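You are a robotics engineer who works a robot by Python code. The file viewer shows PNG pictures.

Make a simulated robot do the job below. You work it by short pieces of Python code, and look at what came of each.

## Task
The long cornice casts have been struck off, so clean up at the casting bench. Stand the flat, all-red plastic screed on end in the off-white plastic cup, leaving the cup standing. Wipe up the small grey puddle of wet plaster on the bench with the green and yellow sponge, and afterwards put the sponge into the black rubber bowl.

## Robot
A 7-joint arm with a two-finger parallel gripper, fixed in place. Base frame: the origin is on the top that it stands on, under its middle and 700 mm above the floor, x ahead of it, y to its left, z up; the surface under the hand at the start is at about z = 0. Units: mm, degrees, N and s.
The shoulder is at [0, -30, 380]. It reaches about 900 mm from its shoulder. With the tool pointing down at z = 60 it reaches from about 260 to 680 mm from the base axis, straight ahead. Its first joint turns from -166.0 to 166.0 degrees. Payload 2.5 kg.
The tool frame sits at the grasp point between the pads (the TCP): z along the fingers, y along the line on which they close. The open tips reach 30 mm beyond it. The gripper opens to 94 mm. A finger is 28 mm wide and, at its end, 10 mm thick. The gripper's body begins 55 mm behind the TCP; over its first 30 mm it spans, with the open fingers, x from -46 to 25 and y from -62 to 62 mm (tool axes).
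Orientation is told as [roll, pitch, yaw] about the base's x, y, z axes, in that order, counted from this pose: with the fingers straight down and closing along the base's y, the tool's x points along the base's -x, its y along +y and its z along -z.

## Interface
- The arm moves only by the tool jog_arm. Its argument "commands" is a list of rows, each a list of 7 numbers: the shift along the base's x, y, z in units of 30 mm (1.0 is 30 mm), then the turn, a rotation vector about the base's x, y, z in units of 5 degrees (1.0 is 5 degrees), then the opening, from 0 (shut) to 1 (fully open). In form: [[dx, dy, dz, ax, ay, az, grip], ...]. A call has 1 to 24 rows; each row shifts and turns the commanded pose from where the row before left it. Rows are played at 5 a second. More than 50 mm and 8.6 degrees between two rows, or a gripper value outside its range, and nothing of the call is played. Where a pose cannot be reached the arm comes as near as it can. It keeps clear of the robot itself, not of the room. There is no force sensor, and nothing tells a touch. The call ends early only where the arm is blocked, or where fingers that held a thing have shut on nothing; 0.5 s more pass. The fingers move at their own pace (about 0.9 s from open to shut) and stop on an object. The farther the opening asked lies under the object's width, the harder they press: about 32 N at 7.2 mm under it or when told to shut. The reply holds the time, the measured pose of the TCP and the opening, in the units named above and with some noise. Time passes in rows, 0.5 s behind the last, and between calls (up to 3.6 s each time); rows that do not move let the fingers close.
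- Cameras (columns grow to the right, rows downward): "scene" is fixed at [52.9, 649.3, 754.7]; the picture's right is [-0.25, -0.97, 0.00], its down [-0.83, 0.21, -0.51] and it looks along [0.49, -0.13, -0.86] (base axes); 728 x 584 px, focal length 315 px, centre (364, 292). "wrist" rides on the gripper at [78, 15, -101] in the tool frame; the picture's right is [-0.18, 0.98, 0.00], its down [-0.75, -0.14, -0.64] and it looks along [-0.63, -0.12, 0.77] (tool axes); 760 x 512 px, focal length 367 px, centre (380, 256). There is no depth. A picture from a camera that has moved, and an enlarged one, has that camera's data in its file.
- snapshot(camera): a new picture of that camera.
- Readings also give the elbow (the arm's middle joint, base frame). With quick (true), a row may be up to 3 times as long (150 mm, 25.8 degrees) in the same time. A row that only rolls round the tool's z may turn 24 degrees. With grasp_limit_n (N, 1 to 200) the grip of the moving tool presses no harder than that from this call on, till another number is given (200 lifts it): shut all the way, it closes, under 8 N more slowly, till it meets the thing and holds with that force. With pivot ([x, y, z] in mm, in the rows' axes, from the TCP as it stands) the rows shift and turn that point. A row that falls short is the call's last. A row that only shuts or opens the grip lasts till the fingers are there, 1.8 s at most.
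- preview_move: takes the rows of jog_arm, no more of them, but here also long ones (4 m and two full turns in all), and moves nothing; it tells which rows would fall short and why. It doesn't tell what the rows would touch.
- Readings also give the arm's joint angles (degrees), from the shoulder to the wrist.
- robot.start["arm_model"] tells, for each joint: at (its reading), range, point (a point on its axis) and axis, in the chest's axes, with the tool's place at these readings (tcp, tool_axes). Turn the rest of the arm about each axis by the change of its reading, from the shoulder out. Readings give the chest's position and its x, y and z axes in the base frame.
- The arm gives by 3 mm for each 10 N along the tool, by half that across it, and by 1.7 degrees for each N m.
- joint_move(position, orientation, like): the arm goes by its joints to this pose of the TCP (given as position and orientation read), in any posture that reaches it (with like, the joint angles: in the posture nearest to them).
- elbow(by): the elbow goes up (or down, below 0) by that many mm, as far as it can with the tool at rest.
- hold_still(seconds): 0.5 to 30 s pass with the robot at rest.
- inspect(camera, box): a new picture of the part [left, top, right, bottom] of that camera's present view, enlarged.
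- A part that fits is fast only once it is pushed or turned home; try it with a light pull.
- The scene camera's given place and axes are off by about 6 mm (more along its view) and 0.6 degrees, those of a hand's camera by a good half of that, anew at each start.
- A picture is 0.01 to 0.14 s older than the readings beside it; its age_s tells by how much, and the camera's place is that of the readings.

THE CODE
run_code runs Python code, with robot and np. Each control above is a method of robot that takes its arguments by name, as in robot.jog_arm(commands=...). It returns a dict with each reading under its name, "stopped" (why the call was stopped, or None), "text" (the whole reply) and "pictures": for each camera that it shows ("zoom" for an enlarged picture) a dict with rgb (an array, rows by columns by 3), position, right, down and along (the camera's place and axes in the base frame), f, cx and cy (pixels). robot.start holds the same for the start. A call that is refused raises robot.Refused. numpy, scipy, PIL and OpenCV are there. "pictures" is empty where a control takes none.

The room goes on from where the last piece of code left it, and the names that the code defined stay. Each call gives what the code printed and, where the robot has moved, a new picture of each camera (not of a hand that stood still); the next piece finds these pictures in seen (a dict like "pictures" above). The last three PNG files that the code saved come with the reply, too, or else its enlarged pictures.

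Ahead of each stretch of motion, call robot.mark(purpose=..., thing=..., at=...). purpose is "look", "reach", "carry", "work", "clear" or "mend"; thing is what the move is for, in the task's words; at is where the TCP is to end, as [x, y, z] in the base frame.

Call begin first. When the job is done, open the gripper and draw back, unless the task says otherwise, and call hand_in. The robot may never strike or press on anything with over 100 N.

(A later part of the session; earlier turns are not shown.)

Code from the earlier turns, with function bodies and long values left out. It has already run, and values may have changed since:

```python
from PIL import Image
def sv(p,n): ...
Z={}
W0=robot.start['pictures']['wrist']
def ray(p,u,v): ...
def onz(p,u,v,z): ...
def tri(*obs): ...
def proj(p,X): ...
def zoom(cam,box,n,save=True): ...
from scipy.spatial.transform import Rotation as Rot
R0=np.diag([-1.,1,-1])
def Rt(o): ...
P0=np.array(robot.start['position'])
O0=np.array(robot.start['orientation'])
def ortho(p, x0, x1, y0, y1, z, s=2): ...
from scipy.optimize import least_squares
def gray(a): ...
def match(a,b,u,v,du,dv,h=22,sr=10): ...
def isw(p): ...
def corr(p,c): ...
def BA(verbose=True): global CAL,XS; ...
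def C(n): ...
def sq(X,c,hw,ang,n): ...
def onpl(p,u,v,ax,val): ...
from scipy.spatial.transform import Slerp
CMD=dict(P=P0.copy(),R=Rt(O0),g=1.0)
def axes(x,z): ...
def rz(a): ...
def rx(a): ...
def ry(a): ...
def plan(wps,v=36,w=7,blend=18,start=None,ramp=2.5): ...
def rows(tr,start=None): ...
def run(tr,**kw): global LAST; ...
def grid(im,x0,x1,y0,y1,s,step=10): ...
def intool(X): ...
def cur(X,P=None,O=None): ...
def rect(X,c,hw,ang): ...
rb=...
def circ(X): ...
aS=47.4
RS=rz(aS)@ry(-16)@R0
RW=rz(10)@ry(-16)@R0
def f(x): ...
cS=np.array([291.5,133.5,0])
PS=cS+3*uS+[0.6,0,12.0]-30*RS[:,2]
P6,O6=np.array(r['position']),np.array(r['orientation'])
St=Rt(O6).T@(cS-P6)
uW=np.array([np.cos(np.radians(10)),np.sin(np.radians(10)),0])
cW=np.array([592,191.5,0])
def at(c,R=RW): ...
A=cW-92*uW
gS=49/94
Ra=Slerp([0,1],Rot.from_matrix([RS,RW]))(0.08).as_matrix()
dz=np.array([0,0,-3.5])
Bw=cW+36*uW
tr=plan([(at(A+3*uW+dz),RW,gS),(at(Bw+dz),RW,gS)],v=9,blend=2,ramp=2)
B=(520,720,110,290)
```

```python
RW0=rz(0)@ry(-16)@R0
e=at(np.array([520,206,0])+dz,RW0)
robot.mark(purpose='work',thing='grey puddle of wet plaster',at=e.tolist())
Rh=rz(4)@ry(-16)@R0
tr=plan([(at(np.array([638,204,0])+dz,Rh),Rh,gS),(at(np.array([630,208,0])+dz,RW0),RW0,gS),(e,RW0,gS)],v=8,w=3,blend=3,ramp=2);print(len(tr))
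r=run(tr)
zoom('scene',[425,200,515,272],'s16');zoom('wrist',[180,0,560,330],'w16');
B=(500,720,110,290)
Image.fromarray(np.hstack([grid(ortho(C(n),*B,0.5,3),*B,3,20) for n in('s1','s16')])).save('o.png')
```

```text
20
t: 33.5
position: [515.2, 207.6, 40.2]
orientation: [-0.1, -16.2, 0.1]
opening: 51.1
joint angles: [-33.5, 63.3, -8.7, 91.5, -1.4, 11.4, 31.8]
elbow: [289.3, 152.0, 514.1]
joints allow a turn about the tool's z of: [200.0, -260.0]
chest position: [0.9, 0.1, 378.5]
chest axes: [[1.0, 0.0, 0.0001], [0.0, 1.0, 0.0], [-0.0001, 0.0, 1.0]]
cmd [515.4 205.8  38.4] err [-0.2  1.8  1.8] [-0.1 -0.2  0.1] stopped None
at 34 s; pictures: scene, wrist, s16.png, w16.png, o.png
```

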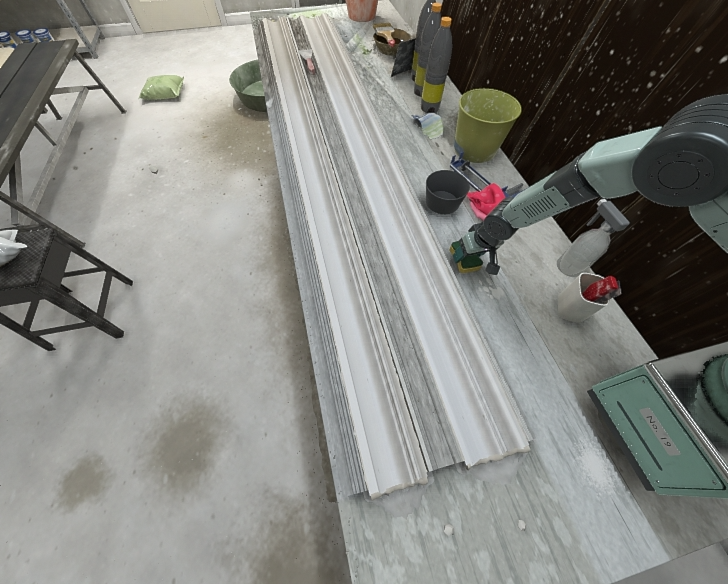

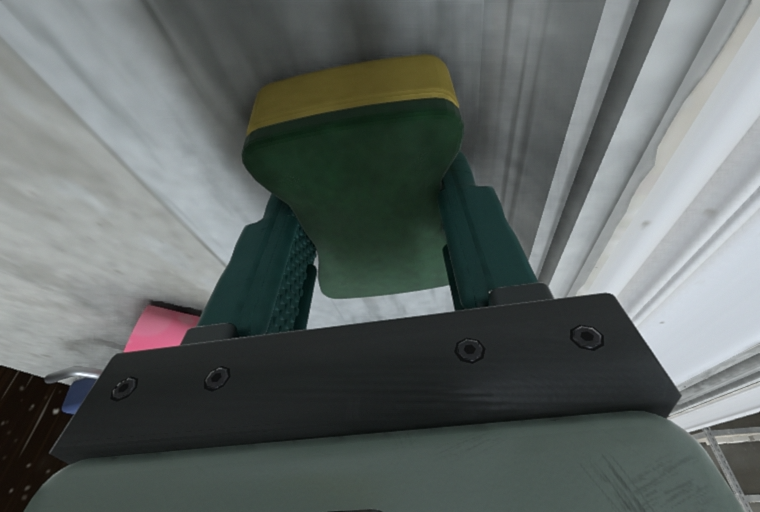

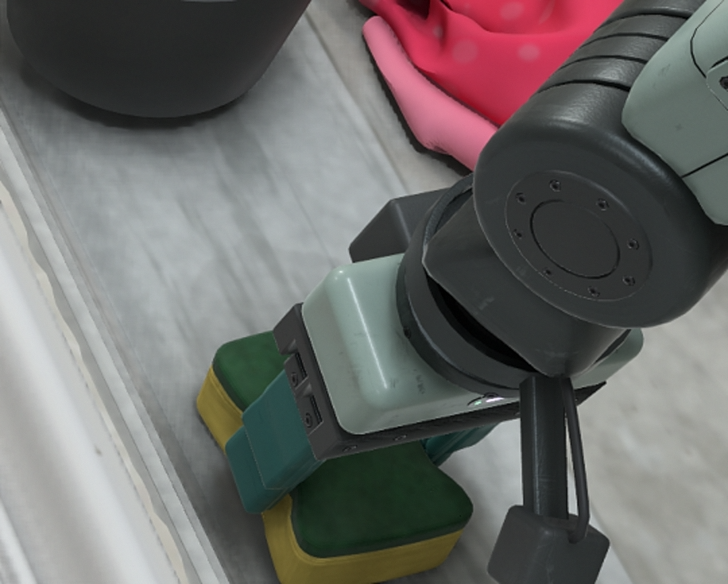

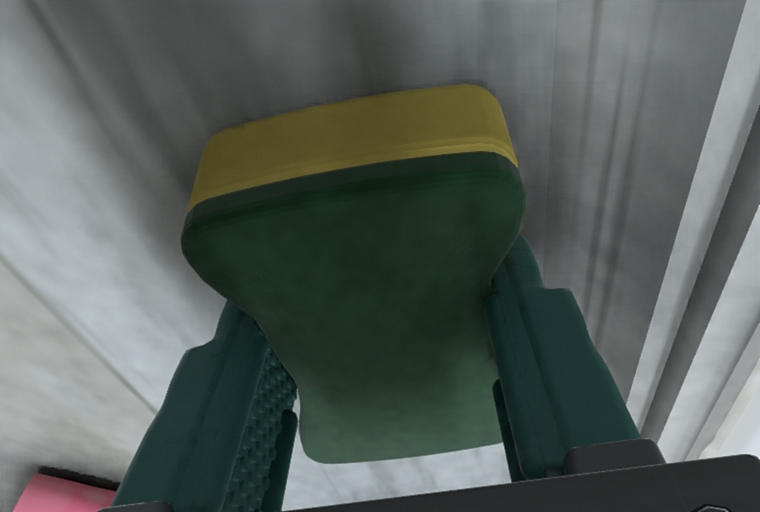

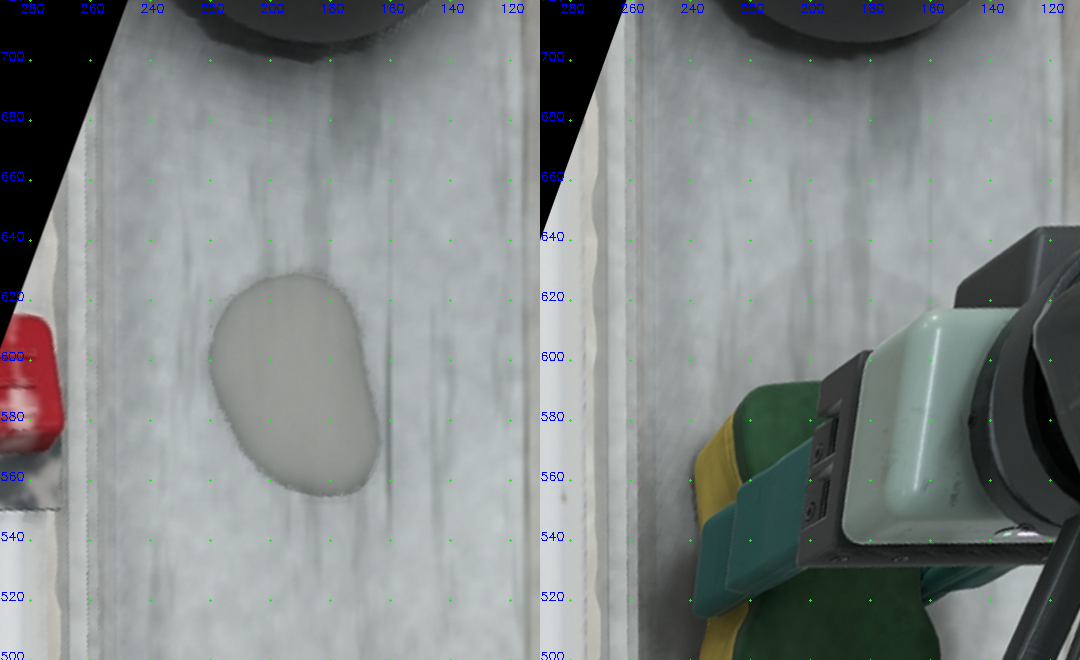

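```python
def avg(cam,box,n,k=4):
    ims=[zoom(cam,box,n,False)['rgb'].astype(float) for _ in range(k)];Z[n]['rgb']=np.mean(ims,0).astype(np.uint8)
avg('scene',[430,210,500,266],'s17')
def enh(im,lo=120,hi=205): return np.clip((im.astype(float)-lo)*255/(hi-lo),0,255).astype(np.uint8)
B=(520,680,120,260)
Image.fromarray(np.hstack([grid(enh(ortho(C(n),*B,0.5,3),lo,hi),*B,3,20) for n,lo,hi in(('s1',140,210),('s17',120,205),('s15',70,170))])).save('o.png')
B=(530,660,120,260)
Image.fromarray(grid(enh(ortho(C('w14'),*B,0.5,5),40,170),*B,5,20)).save('o2.png')
```

```text
at 34 s; pictures: o.png, o2.png
```

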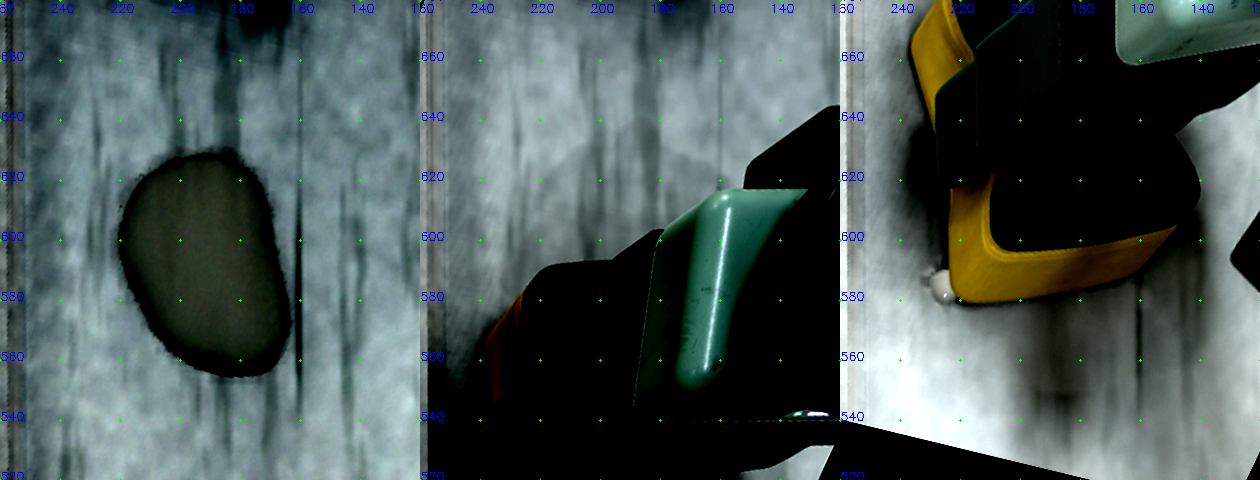

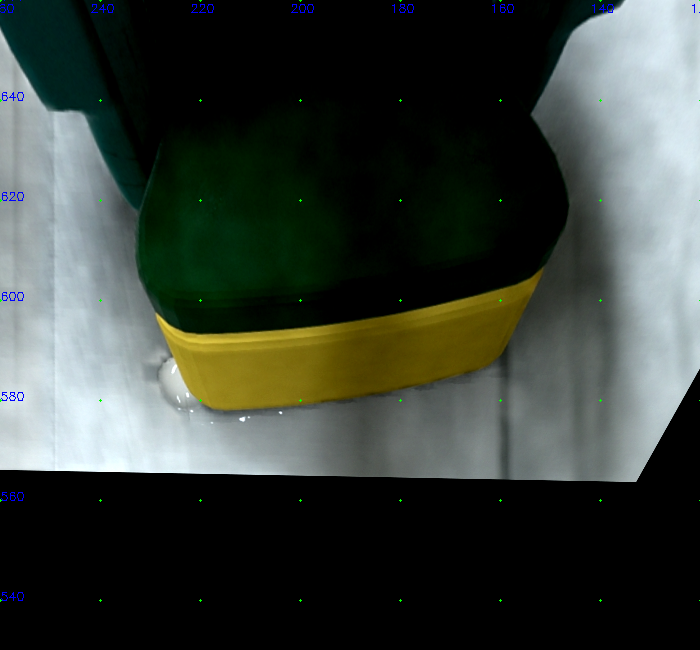

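```python
e=at(np.array([622,181,0])+dz,RW0)
robot.mark(purpose='work',thing='grey puddle of wet plaster',at=e.tolist())
tr=plan([(at(np.array([530,181,0])+dz,RW0),RW0,gS),(e,RW0,gS)],v=9,blend=6,ramp=2);print(len(tr))
r=run(tr)
RB=rz(14)@ry(-33)@R0
robot.mark(purpose='carry',thing='green and yellow sponge',at=at([758,186,22],RB).tolist())
Rl=Slerp([0,1],Rot.from_matrix([RW0,RB]))(0.35).as_matrix()
tr=plan([(at([624,181,18],RW0),RW0,gS),(at([632,182,85],Rl),Rl,gS)],v=22,blend=6,ramp=2);print(len(tr))
r=run(tr)
avg('scene',[425,200,515,290],'s18');sv(Z['s18'],'s18.png');zoom('wrist',[100,0,660,360],'w18');
```

```text
16
t: 37.0
position: [617.6, 181.9, 40.3]
orientation: [0.0, -15.8, 0.1]
opening: 51.1
joint angles: [-22.5, 72.1, -3.4, 67.1, -6.0, 26.2, 26.8]
elbow: [333.6, 107.3, 457.6]
joints allow a turn about the tool's z of: [180.0, -230.0]
chest position: [0.9, 0.1, 378.5]
chest axes: [[1.0, 0.0, 0.0001], [0.0, 1.0, 0.0], [-0.0001, 0.0, 1.0]]
cmd [617.4 180.8  38.4] err [0.2 1.1 1.9] [-0.   0.2  0.1] stopped None
6
t: 38.6
position: [622.7, 182.9, 126.5]
orientation: [0.4, -21.7, 4.6]
opening: 50.8
joint angles: [-22.5, 60.3, -3.3, 76.9, -7.8, 22.2, 23.5]
elbow: [309.8, 97.5, 526.4]
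joints allow a turn about the tool's z of: [200.0, -230.0]
chest position: [0.9, 0.1, 378.5]
chest axes: [[1.0, 0.0, 0.0], [0.0, 1.0, 0.0], [0.0, 0.0, 1.0]]
cmd [623.2 180.7 126.2] err [-0.5  2.2  0.3] [-0.1  0.2 -0.1] stopped None
at 39 s; pictures: scene, wrist, s18.png, w18.png
```

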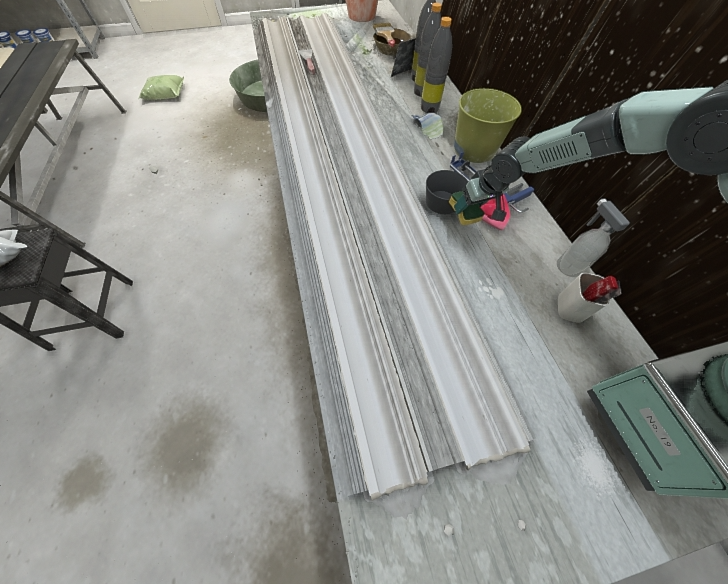

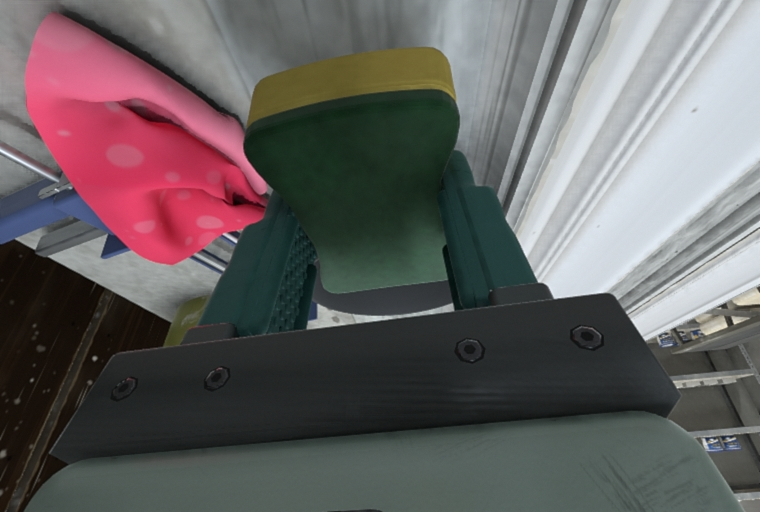

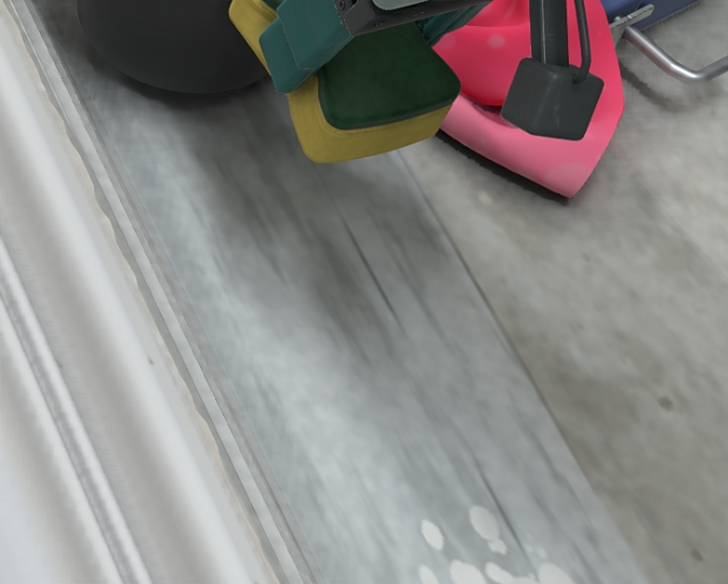

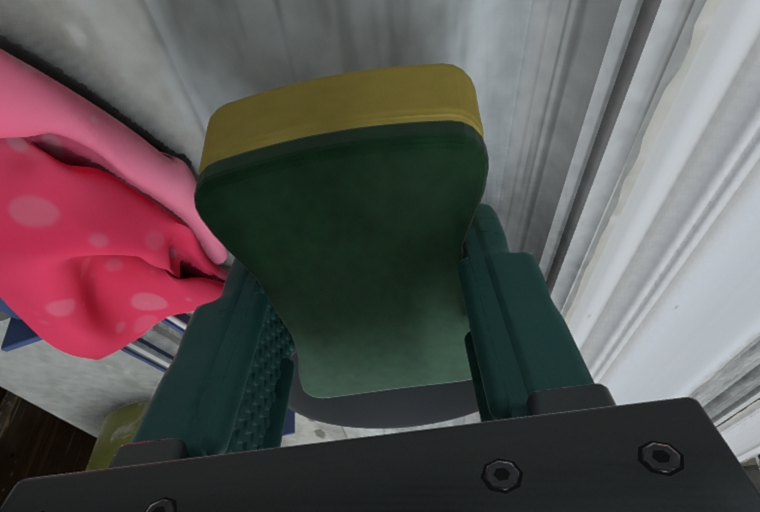

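```python
rw2=[(295,413),(330,424),(380,429),(430,425),(475,413)]
def f(x):
    X=np.array([onz(C('bo'),u,v,x[0]) for u,v in rb]+[onz(C('w18'),u,v,x[0]) for u,v in rw2]);return np.linalg.norm(X[:,:2]-x[1:3],axis=1)-x[3]
s=least_squares(f,[78,759,186,69]);print(s.x,s.fun[-5:]);BO=s.x
cB=np.array([BO[1],BO[2],0])
for tilt in (28,30,31,32,33):
    RB=rz(14)@ry(-tilt)@R0;zc=6+47*np.sin(np.radians(tilt-16))+3
    PB=at(cB+[1,-1,zc],RB)
    print(tilt,PB,np.linalg.norm(PB-205*RB[:,2]-[0,-30,378.5]),robot.preview_move(commands=rows([(PB+[0,0,85],RB,gS),(PB,RB,gS)]))['text'])
def rel(X): return np.array([np.linalg.norm(X[:2]-cB[:2]),X[2]])
print('body',[rel(PB+RB@[x,y,-55]) for x in(25,-46) for y in(-62,0,62)],'cam',rel(PB+RB@[78,15,-101]))
Qs=RB@RS.T
print('sponge',[rel(cB+[1,-1,zc]+Qs@rz(aS)@[x,y,z]) for x in(-45,45) for y in(-30,30) for z in (0,31)])
```

```text
[ 83.9 752.8 189.9  68.4] [ 1.3  0.3  0.5  0.5 -1.2]
28 [741.  185.4  58.8] 689.6429648572952 every row is in reach
30 [739.7 185.1  59.9] 682.6441119552372 every row is in reach
31 [739.  184.9  60.4] 679.2266011790705 every row is in reach
32 [738.4 184.8  61. ] 675.8659317408849 every row is in reach
33 [737.7 184.6  61.5] 672.5637803231169 every row is in reach
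body [array([92.2, 94. ]), array([66.9, 94. ]), array([90.2, 94. ]), array([ 63.8, 132.6]), array([  7.4, 132.6]), array([ 61. , 132.6])] cam [137.  103.7]
sponge [array([52.6,  9.6]), array([60.1, 39.2]), array([51.2,  9.6]), array([58.9, 39.2]), array([53.8, 35.9]), array([46.7, 65.5]), array([52.4, 35.9]), array([45.1, 65.5])]
at 39 s; pictures: scene, wrist
```

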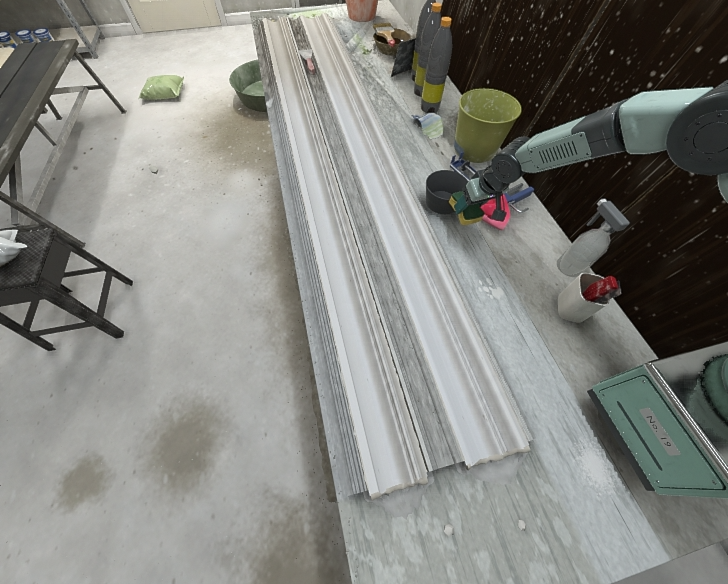

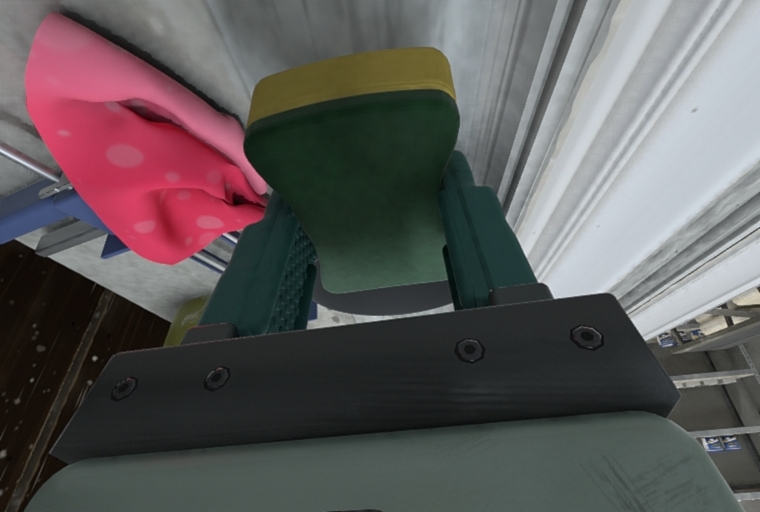

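```python
def tool0(p,u,v,x): 
    X=onpl(C(p),u,v,0,P0[0]-x);return Rt(O0).T@(X-P0)
print([tool0('wfl',u,v,13) for u,v in [(315,80),(205,245),(127,278),(60,380),(0,470)]])
print([tool0(W0,u,v,14) for u,v in [(118,337),(103,340),(82,376),(642,268),(655,270),(686,308)]])
print([tool0('wfr',u,v,13) for u,v in [(325,70),(425,205),(508,209),(620,350),(750,490)]])
for tilt,off,up in ((30,0,0),(29,6,2),(29,7,4),(30,8,4)):
    RB=rz(14)@ry(-tilt)@R0;zc=6+47*np.sin(np.radians(tilt-16))+3+up
    c=cB+rz(14)@[off,0,zc];PB=at(c,RB);Qs=RB@RS.T
    print(tilt,off,up,PB,np.linalg.norm(PB-205*RB[:,2]-[0,-30,378.5]))
    print(' finger',[rel(PB+RB@[13,34+t,z]) for t,z in((16,0),(17,-15),(19,-25),(20,-30),(21,-35))])
    print(' sponge',[rel(c+Qs@rz(aS)@[x,30,z]) for x in(-45,45) for z in (0,31)])
```

```text
[array([ 13. , -56.8,  30.6]), array([ 13. , -57.5,   4.2]), array([ 13. , -62.9,   1. ]), array([ 13. , -62.8, -11.5]), array([ 13. , -62.7, -21.1])]
[array([ 14. , -61.3, -42.7]), array([ 14. , -65.2, -43.1]), array([ 14. , -64. , -53.2]), array([ 14. ,  61. , -41.5]), array([ 14. ,  63. , -42.5]), array([ 14. ,  62.8, -53. ])]
[array([13. , 56.7, 29.1]), array([13. , 56.8,  4.7]), array([13. , 61.7,  2.4]), array([ 13. ,  61.5, -16.2]), array([ 13. ,  62.3, -30.7])]
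30 0 0 [738.7 186.1  59.9] 681.9861800855859
 finger [array([56.1, 53.4]), array([60.8, 66.4]), array([65.3, 75.1]), array([67.5, 79.4]), array([69.9, 83.7])]
 sponge [array([53. ,  9.5]), array([59.3, 39.6]), array([53. , 31.3]), array([47. , 61.3])]
29 6 2 [745.2 187.7  61.4] 690.925049059481
 finger [array([53.4, 55.1]), array([57.3, 68.2]), array([61.4, 76.9]), array([63.5, 81.3]), array([65.7, 85.7])]
 sponge [array([48.3, 11.4]), array([53.9, 41.7]), array([58.2, 31.7]), array([52.3, 61.9])]
29 7 4 [746.1 188.   63.4] 691.5082881212492
 finger [array([53. , 57.1]), array([56.9, 70.2]), array([60.9, 78.9]), array([63. , 83.3]), array([65.1, 87.7])]
 sponge [array([47.5, 13.4]), array([53.1, 43.7]), array([59. , 33.7]), array([53.1, 63.9])]
30 8 4 [746.4 188.   63.9] 689.000027663482
 finger [array([52.9, 57.4]), array([56.8, 70.4]), array([60.9, 79.1]), array([63. , 83.4]), array([65.2, 87.7])]
 sponge [array([46.6, 13.5]), array([52.6, 43.6]), array([59.7, 35.3]), array([53.4, 65.3])]
at 39 s; pictures: none, as the robot has not moved
```

```python
cB=np.array([754,189,0]);RB=rz(14)@ry(-30)@R0
c=cB+rz(14)@[4.5,-1,21];PB=at(c,RB)
robot.mark(purpose='carry',thing='green and yellow sponge',at=PB.tolist())
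Rl2=Slerp([0,1],Rot.from_matrix([CMD['R'],RB]))(0.3).as_matrix()
tr=plan([(at([660,183,116],Rl2),Rl2,gS),(PB+[0,0,88],RB,gS)],v=22,blend=14,ramp=2.5);print(len(tr))
pv=robot.preview_move(commands=rows(tr+[(PB,RB,gS)]))['text'];print(pv)
if 'every row' in pv:
    r=run(tr)
    zoom('scene',[410,140,520,228],'s19');zoom('wrist',[100,0,660,360],'w19');avg('scene',[425,205,515,290],'s20');sv(Z['s20'],'s20.png')
```

```text
9
every row is in reach
t: 40.7
position: [744.3, 185.0, 148.6]
orientation: [0.3, -30.0, 13.9]
opening: 50.8
joint angles: [-14.8, 76.1, 5.3, 39.5, -9.5, 34.8, 7.1]
elbow: [351.9, 64.1, 433.5]
joints allow a turn about the tool's z of: [190.0, -190.0]
chest position: [0.9, 0.1, 378.5]
chest axes: [[1.0, 0.0, 0.0], [0.0, 1.0, 0.0], [0.0, 0.0, 1.0]]
cmd [744.5 185.4 148.5] err [-0.2 -0.4  0.1] [0.3 0.1 0.1] stopped None
at 41 s; pictures: scene, wrist, s19.png, w19.png, s20.png
```

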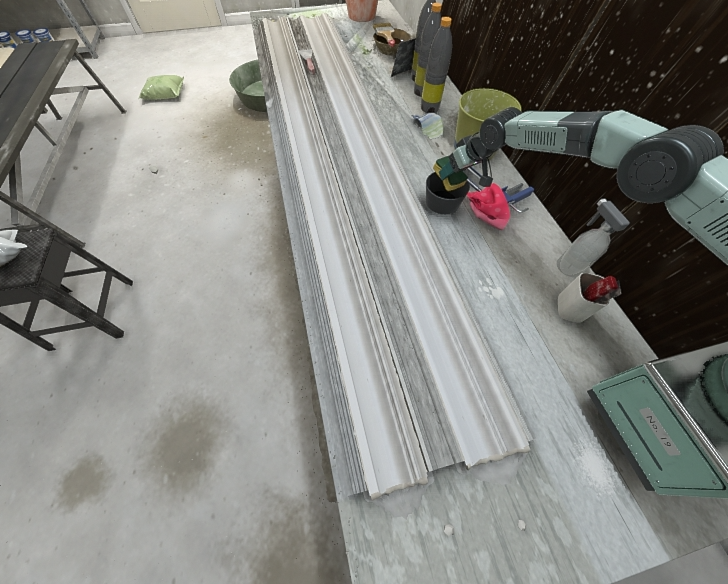

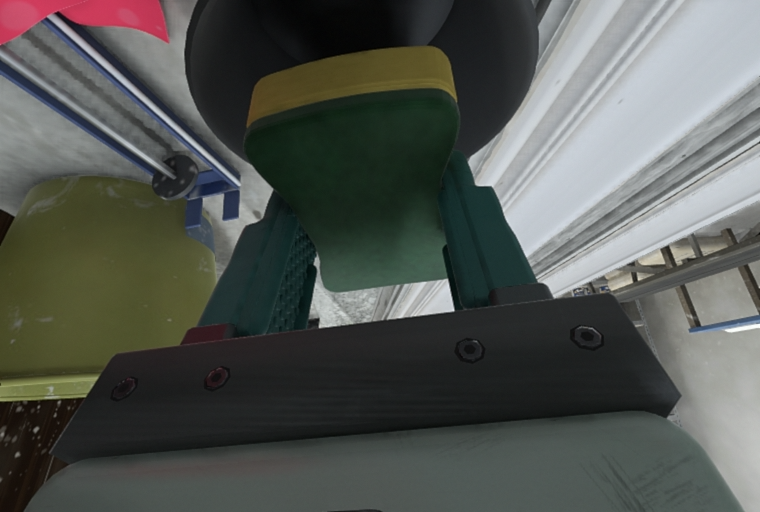

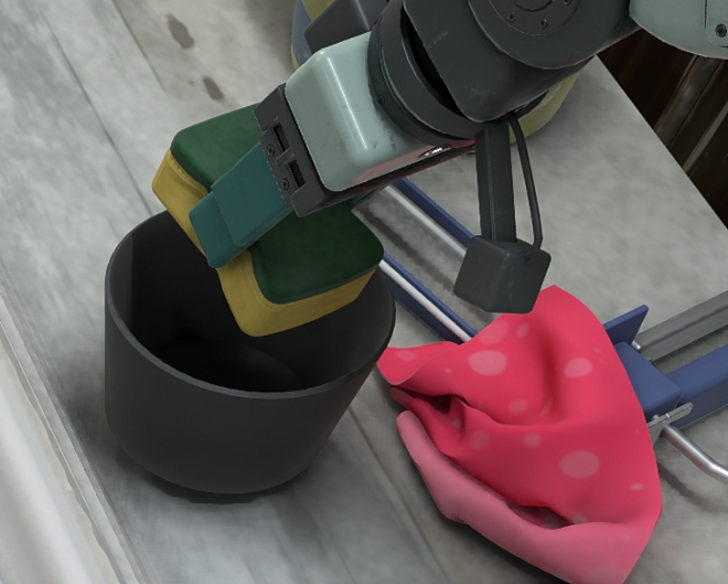

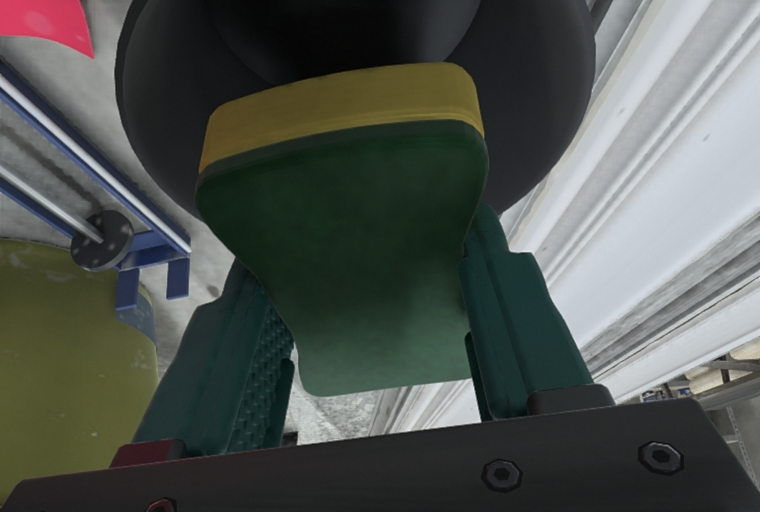

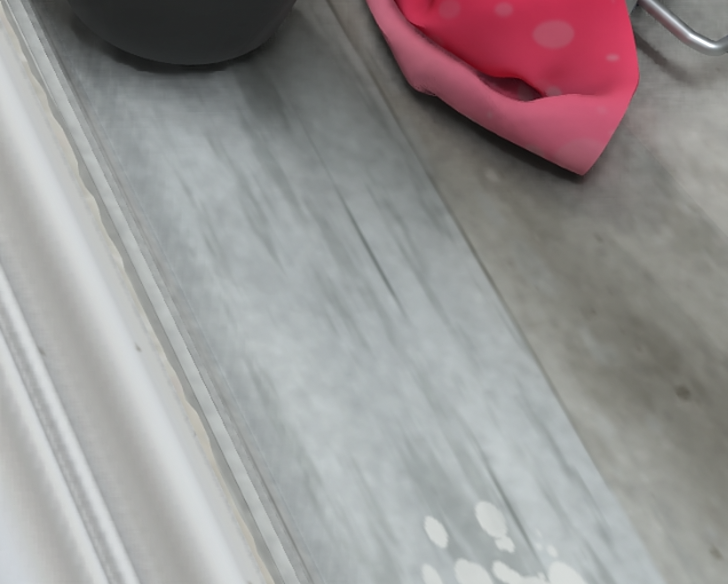

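```python
rw3=[(130,8),(118,50),(116,90),(128,140),(155,183),(190,213),(512,206),(550,172),(580,125),(594,70),(590,15)]
def f(x):
    X=np.array([onz(C('bo'),u,v,x[0]) for u,v in rb]+[onz(C('w18'),u,v,x[0]) for u,v in rw2]+[onz(C('w19'),u,v,x[0]) for u,v in rw3]);return np.linalg.norm(X[:,:2]-x[1:3],axis=1)-x[3]
s=least_squares(f,BO);print(s.x,s.fun[-16:])
for z in (78,80,82,84): print(z,circ(np.array([onz(C('w19'),u,v,z) for u,v in rw3])))
for z in (4,8,12): print(z,[np.linalg.norm(onz(C('w19'),u,v,z)[:2]-s.x[1:3]).round(1) for u,v in [(477,10),(465,35),(445,58),(215,20),(240,60)]])
```

```text
[ 83.3 752.9 188.6  68.8] [ 0.5  0.1  1.2  1.7  0.4  2.4  1.8  1.4  1.   0.3 -1.3 -3.  -1.6 -0.6
  0.4  1.5]
78 (array([755.2, 188.5,  71.7]), np.float64(0.25))
80 (array([753. , 188.2,  70.5]), np.float64(0.24))
82 (array([750.9, 187.9,  69.3]), np.float64(0.24))
84 (array([748.7, 187.7,  68.1]), np.float64(0.24))
4 [np.float64(53.0), np.float64(53.5), np.float64(52.9), np.float64(53.3), np.float64(54.9)]
8 [np.float64(51.3), np.float64(51.3), np.float64(50.1), np.float64(51.9), np.float64(52.5)]
12 [np.float64(49.6), np.float64(49.1), np.float64(47.4), np.float64(50.6), np.float64(50.3)]
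at 41 s; pictures: none, as the robot has not moved
```

```python
cB=np.array([751,188,0]);c=cB+rz(14)@[4.5,0,20.5];PB=at(c,RB)
robot.mark(purpose='carry',thing='green and yellow sponge',at=PB.tolist())
r=run(plan([(PB,RB,gS)],v=18,ramp=3))
zoom('scene',[410,145,510,225],'s21');
```

```text
t: 42.8
position: [741.7, 186.1, 60.9]
orientation: [0.2, -30.1, 14.0]
opening: 51.1
joint angles: [-15.3, 87.2, 4.9, 31.5, -9.4, 31.4, 7.0]
elbow: [352.2, 70.4, 361.4]
joints allow a turn about the tool's z of: [180.0, -190.0]
chest position: [0.9, 0.1, 378.5]
chest axes: [[1.0, 0.0, 0.0], [0.0, 1.0, 0.0], [0.0, 0.0, 1.0]]
cmd [741.2 185.3  60. ] err [0.5 0.8 0.9] [ 0.2 -0.1  0.1] stopped None
at 43 s; pictures: scene, wrist, s21.png
```

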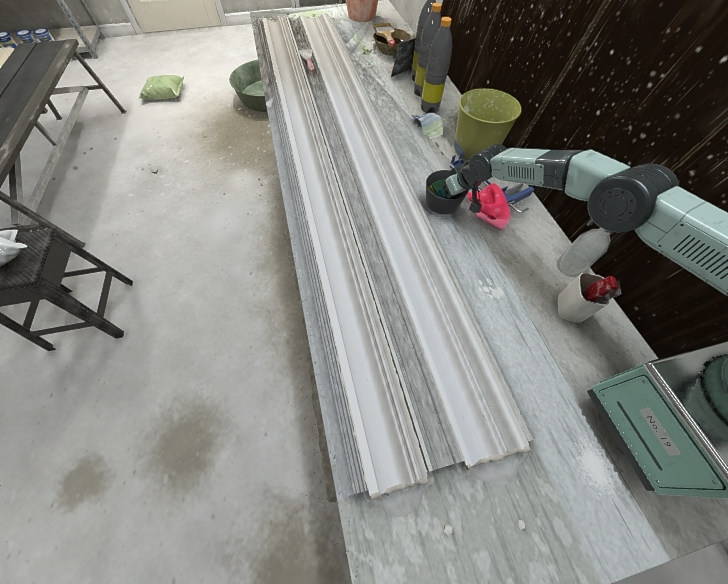

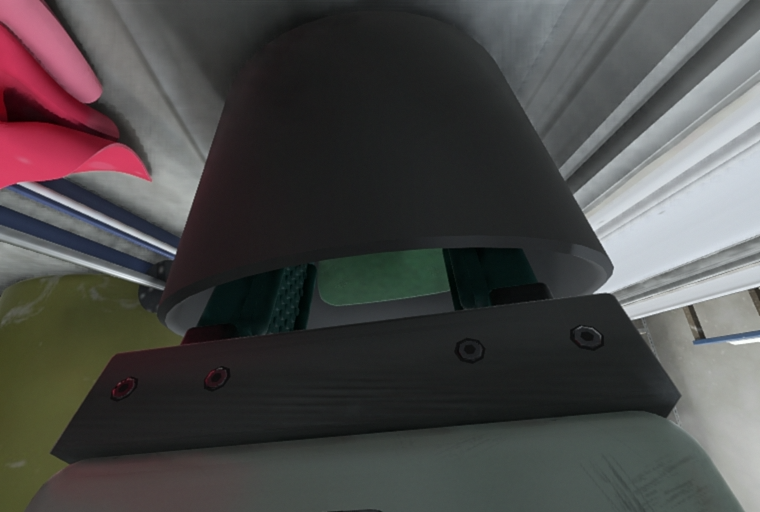

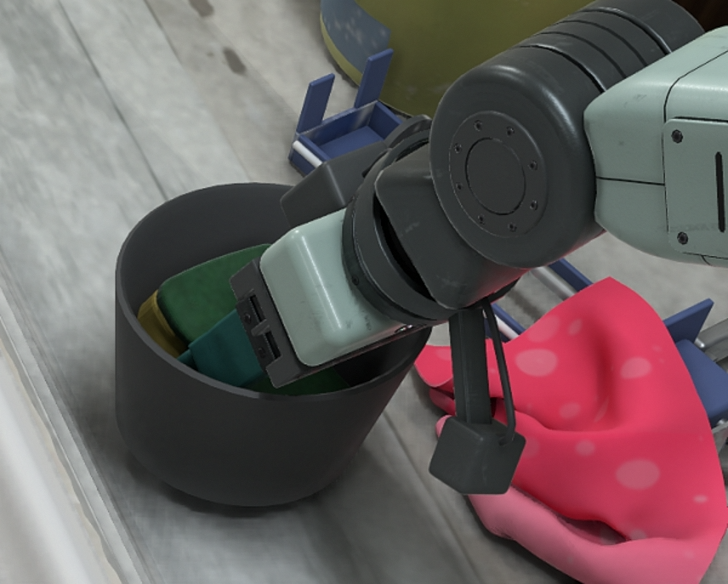

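```python
robot.mark(purpose='clear',thing='green and yellow sponge',at=PB.tolist())
r=run([(PB,RB,70/94)])
zoom('scene',[410,145,510,225],'s22');
```

```text
t: 43.3
position: [741.7, 186.5, 61.1]
orientation: [0.2, -30.1, 14.0]
opening: 68.6
joint angles: [-15.3, 87.2, 4.9, 31.5, -9.4, 31.4, 7.0]
elbow: [351.9, 66.6, 361.1]
joints allow a turn about the tool's z of: [180.0, -190.0]
chest position: [0.9, 0.1, 378.5]
chest axes: [[1.0, 0.0, 0.0], [0.0, 1.0, 0.0], [0.0, 0.0, 1.0]]
cmd [741.2 185.3  60. ] err [0.5 1.2 1.1] [ 0.2 -0.1  0.1] stopped None
at 43 s; pictures: scene, wrist, s22.png
```

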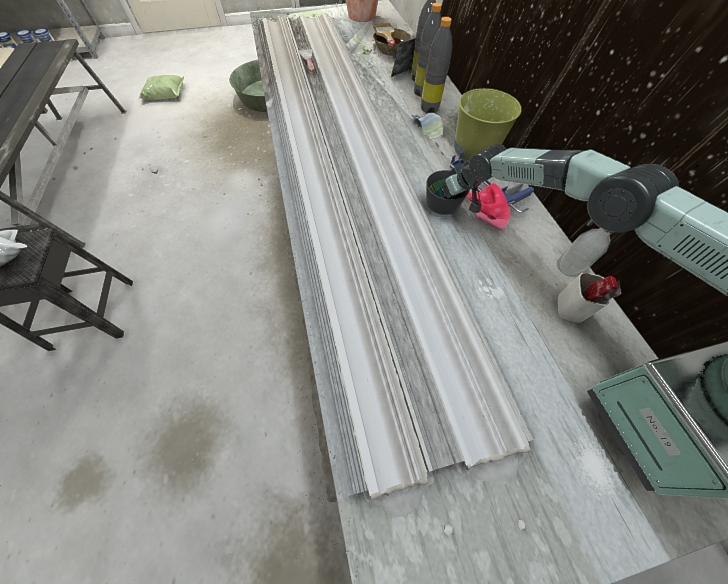

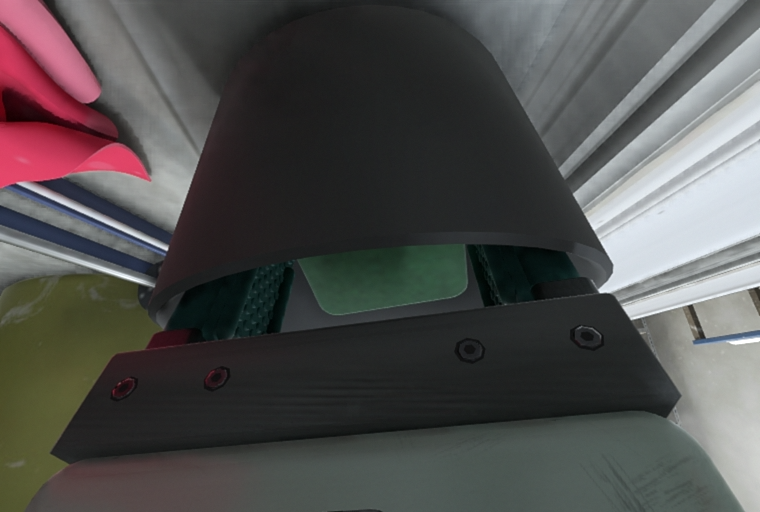

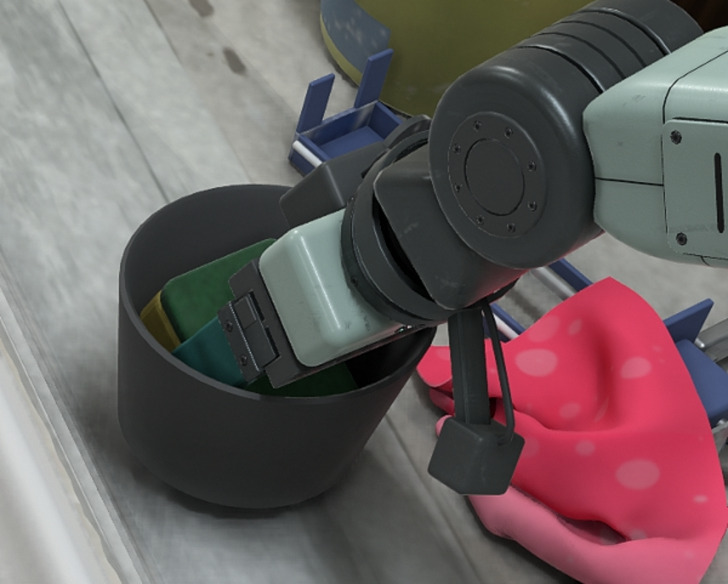

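```python
PE=np.array([640,165,235.])
robot.mark(purpose='clear',thing='green and yellow sponge',at=PE.tolist())
r=run(plan([(PB+[-4,-1,88],RB,70/94),(PE,RB,1.0)],v=24,blend=18,ramp=3.5))
zoom('scene',[415,160,485,220],'s23');zoom('scene',[420,190,640,350],'s24');zoom('wrist',[200,0,560,242],'w23');
```

```text
t: 46.2
position: [641.6, 165.4, 233.8]
orientation: [0.3, -29.8, 13.9]
opening: 91.9
joint angles: [-16.1, 48.4, 2.3, 82.4, -9.3, 19.6, 11.1]
elbow: [286.0, 55.1, 594.4]
joints allow a turn about the tool's z of: [210.0, -220.0]
chest position: [0.9, 0.1, 378.5]
chest axes: [[1.0, 0.0, 0.0], [0.0, 1.0, 0.0], [0.0, 0.0, 1.0]]
cmd [640. 165. 235.] err [ 1.6  0.4 -1.2] [0.2 0.3 0. ] stopped None
at 46 s; pictures: scene, wrist, s23.png, s24.png, w23.png
```

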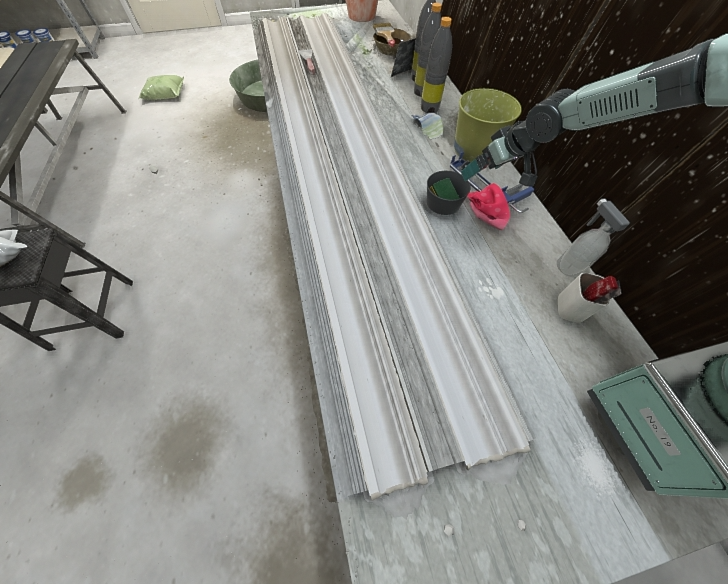

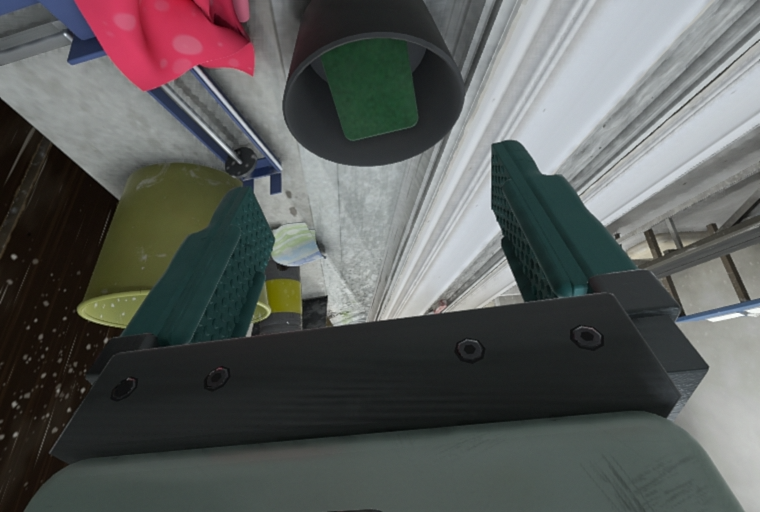

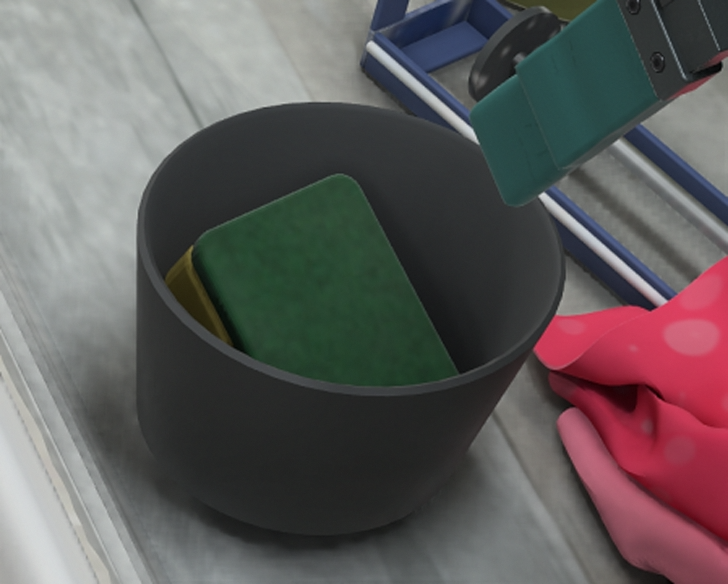

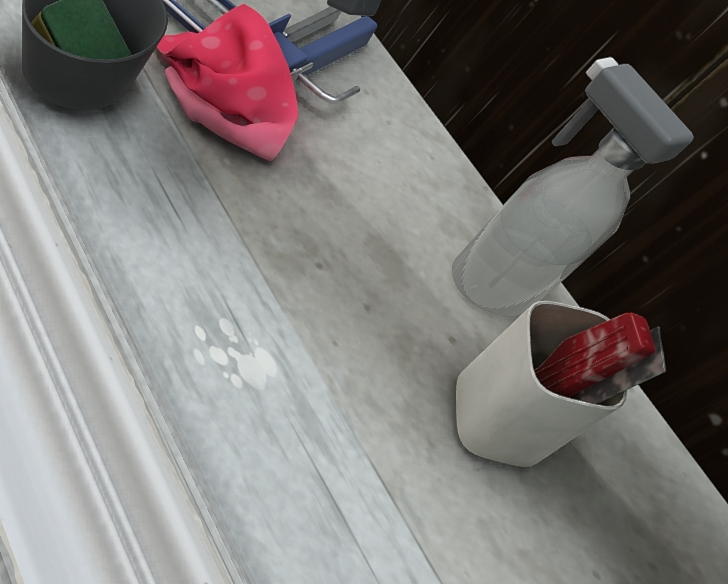

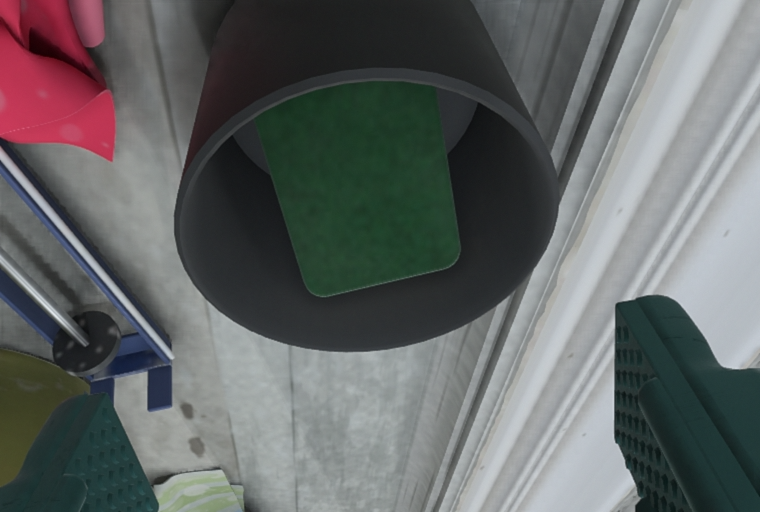

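```python
print('sponge top corners',tri((C('s23'),345,176),(C('w23'),314,294)),tri((C('s23'),197,241),(C('w23'),458,262)))
print('bowl shift',onz(C('s23'),358,395,83)-onz(C('bo'),350,390,83))
avg('scene',[425,200,525,295],'s25');zoom('scene',[545,262,625,326],'s26')
B=(440,710,110,280)
Image.fromarray(np.hstack([grid(enh(ortho(C(n),*B,0.5,3),100,215),*B,3,20) for n in('s1','s25')])).save('o.png')
```

```text
sponge top corners (array([795.1, 168.3,  69.2]), [0.6, 0.6]) (array([777.4, 227.2,  68.7]), [0.6, 0.6])
bowl shift [-2.6 -1.6  0. ]
at 46 s; pictures: s26.png, o.png
```

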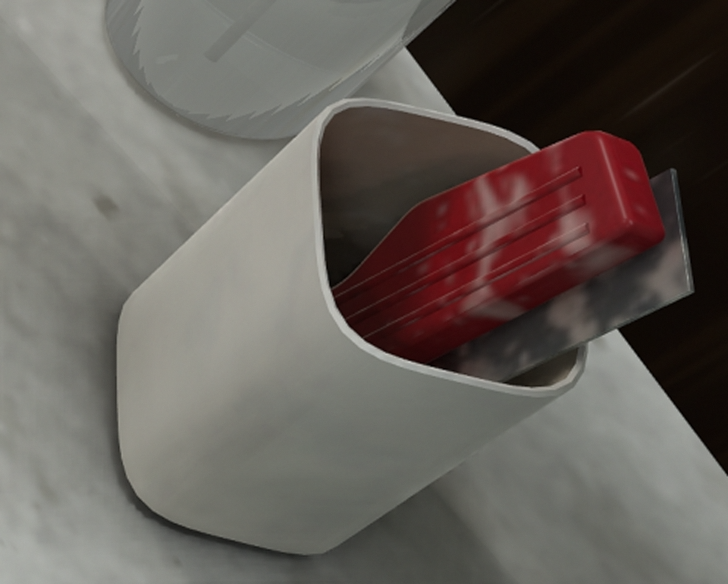

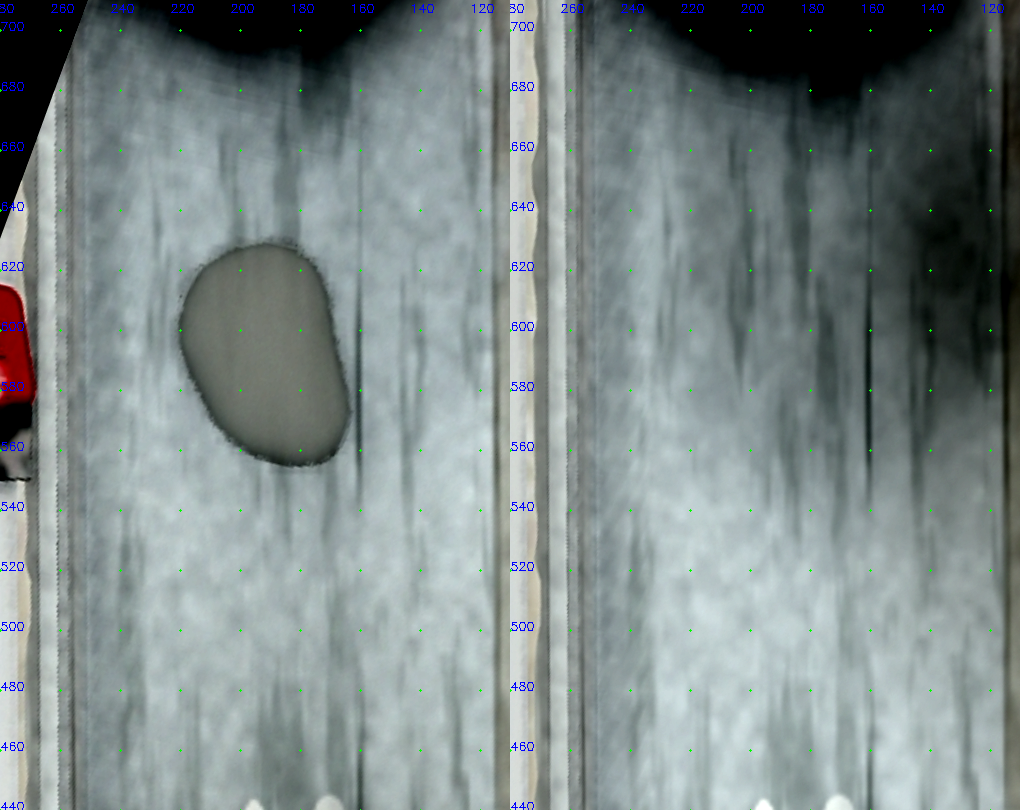

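Request:
hand_in()

```text
Handed in.
```

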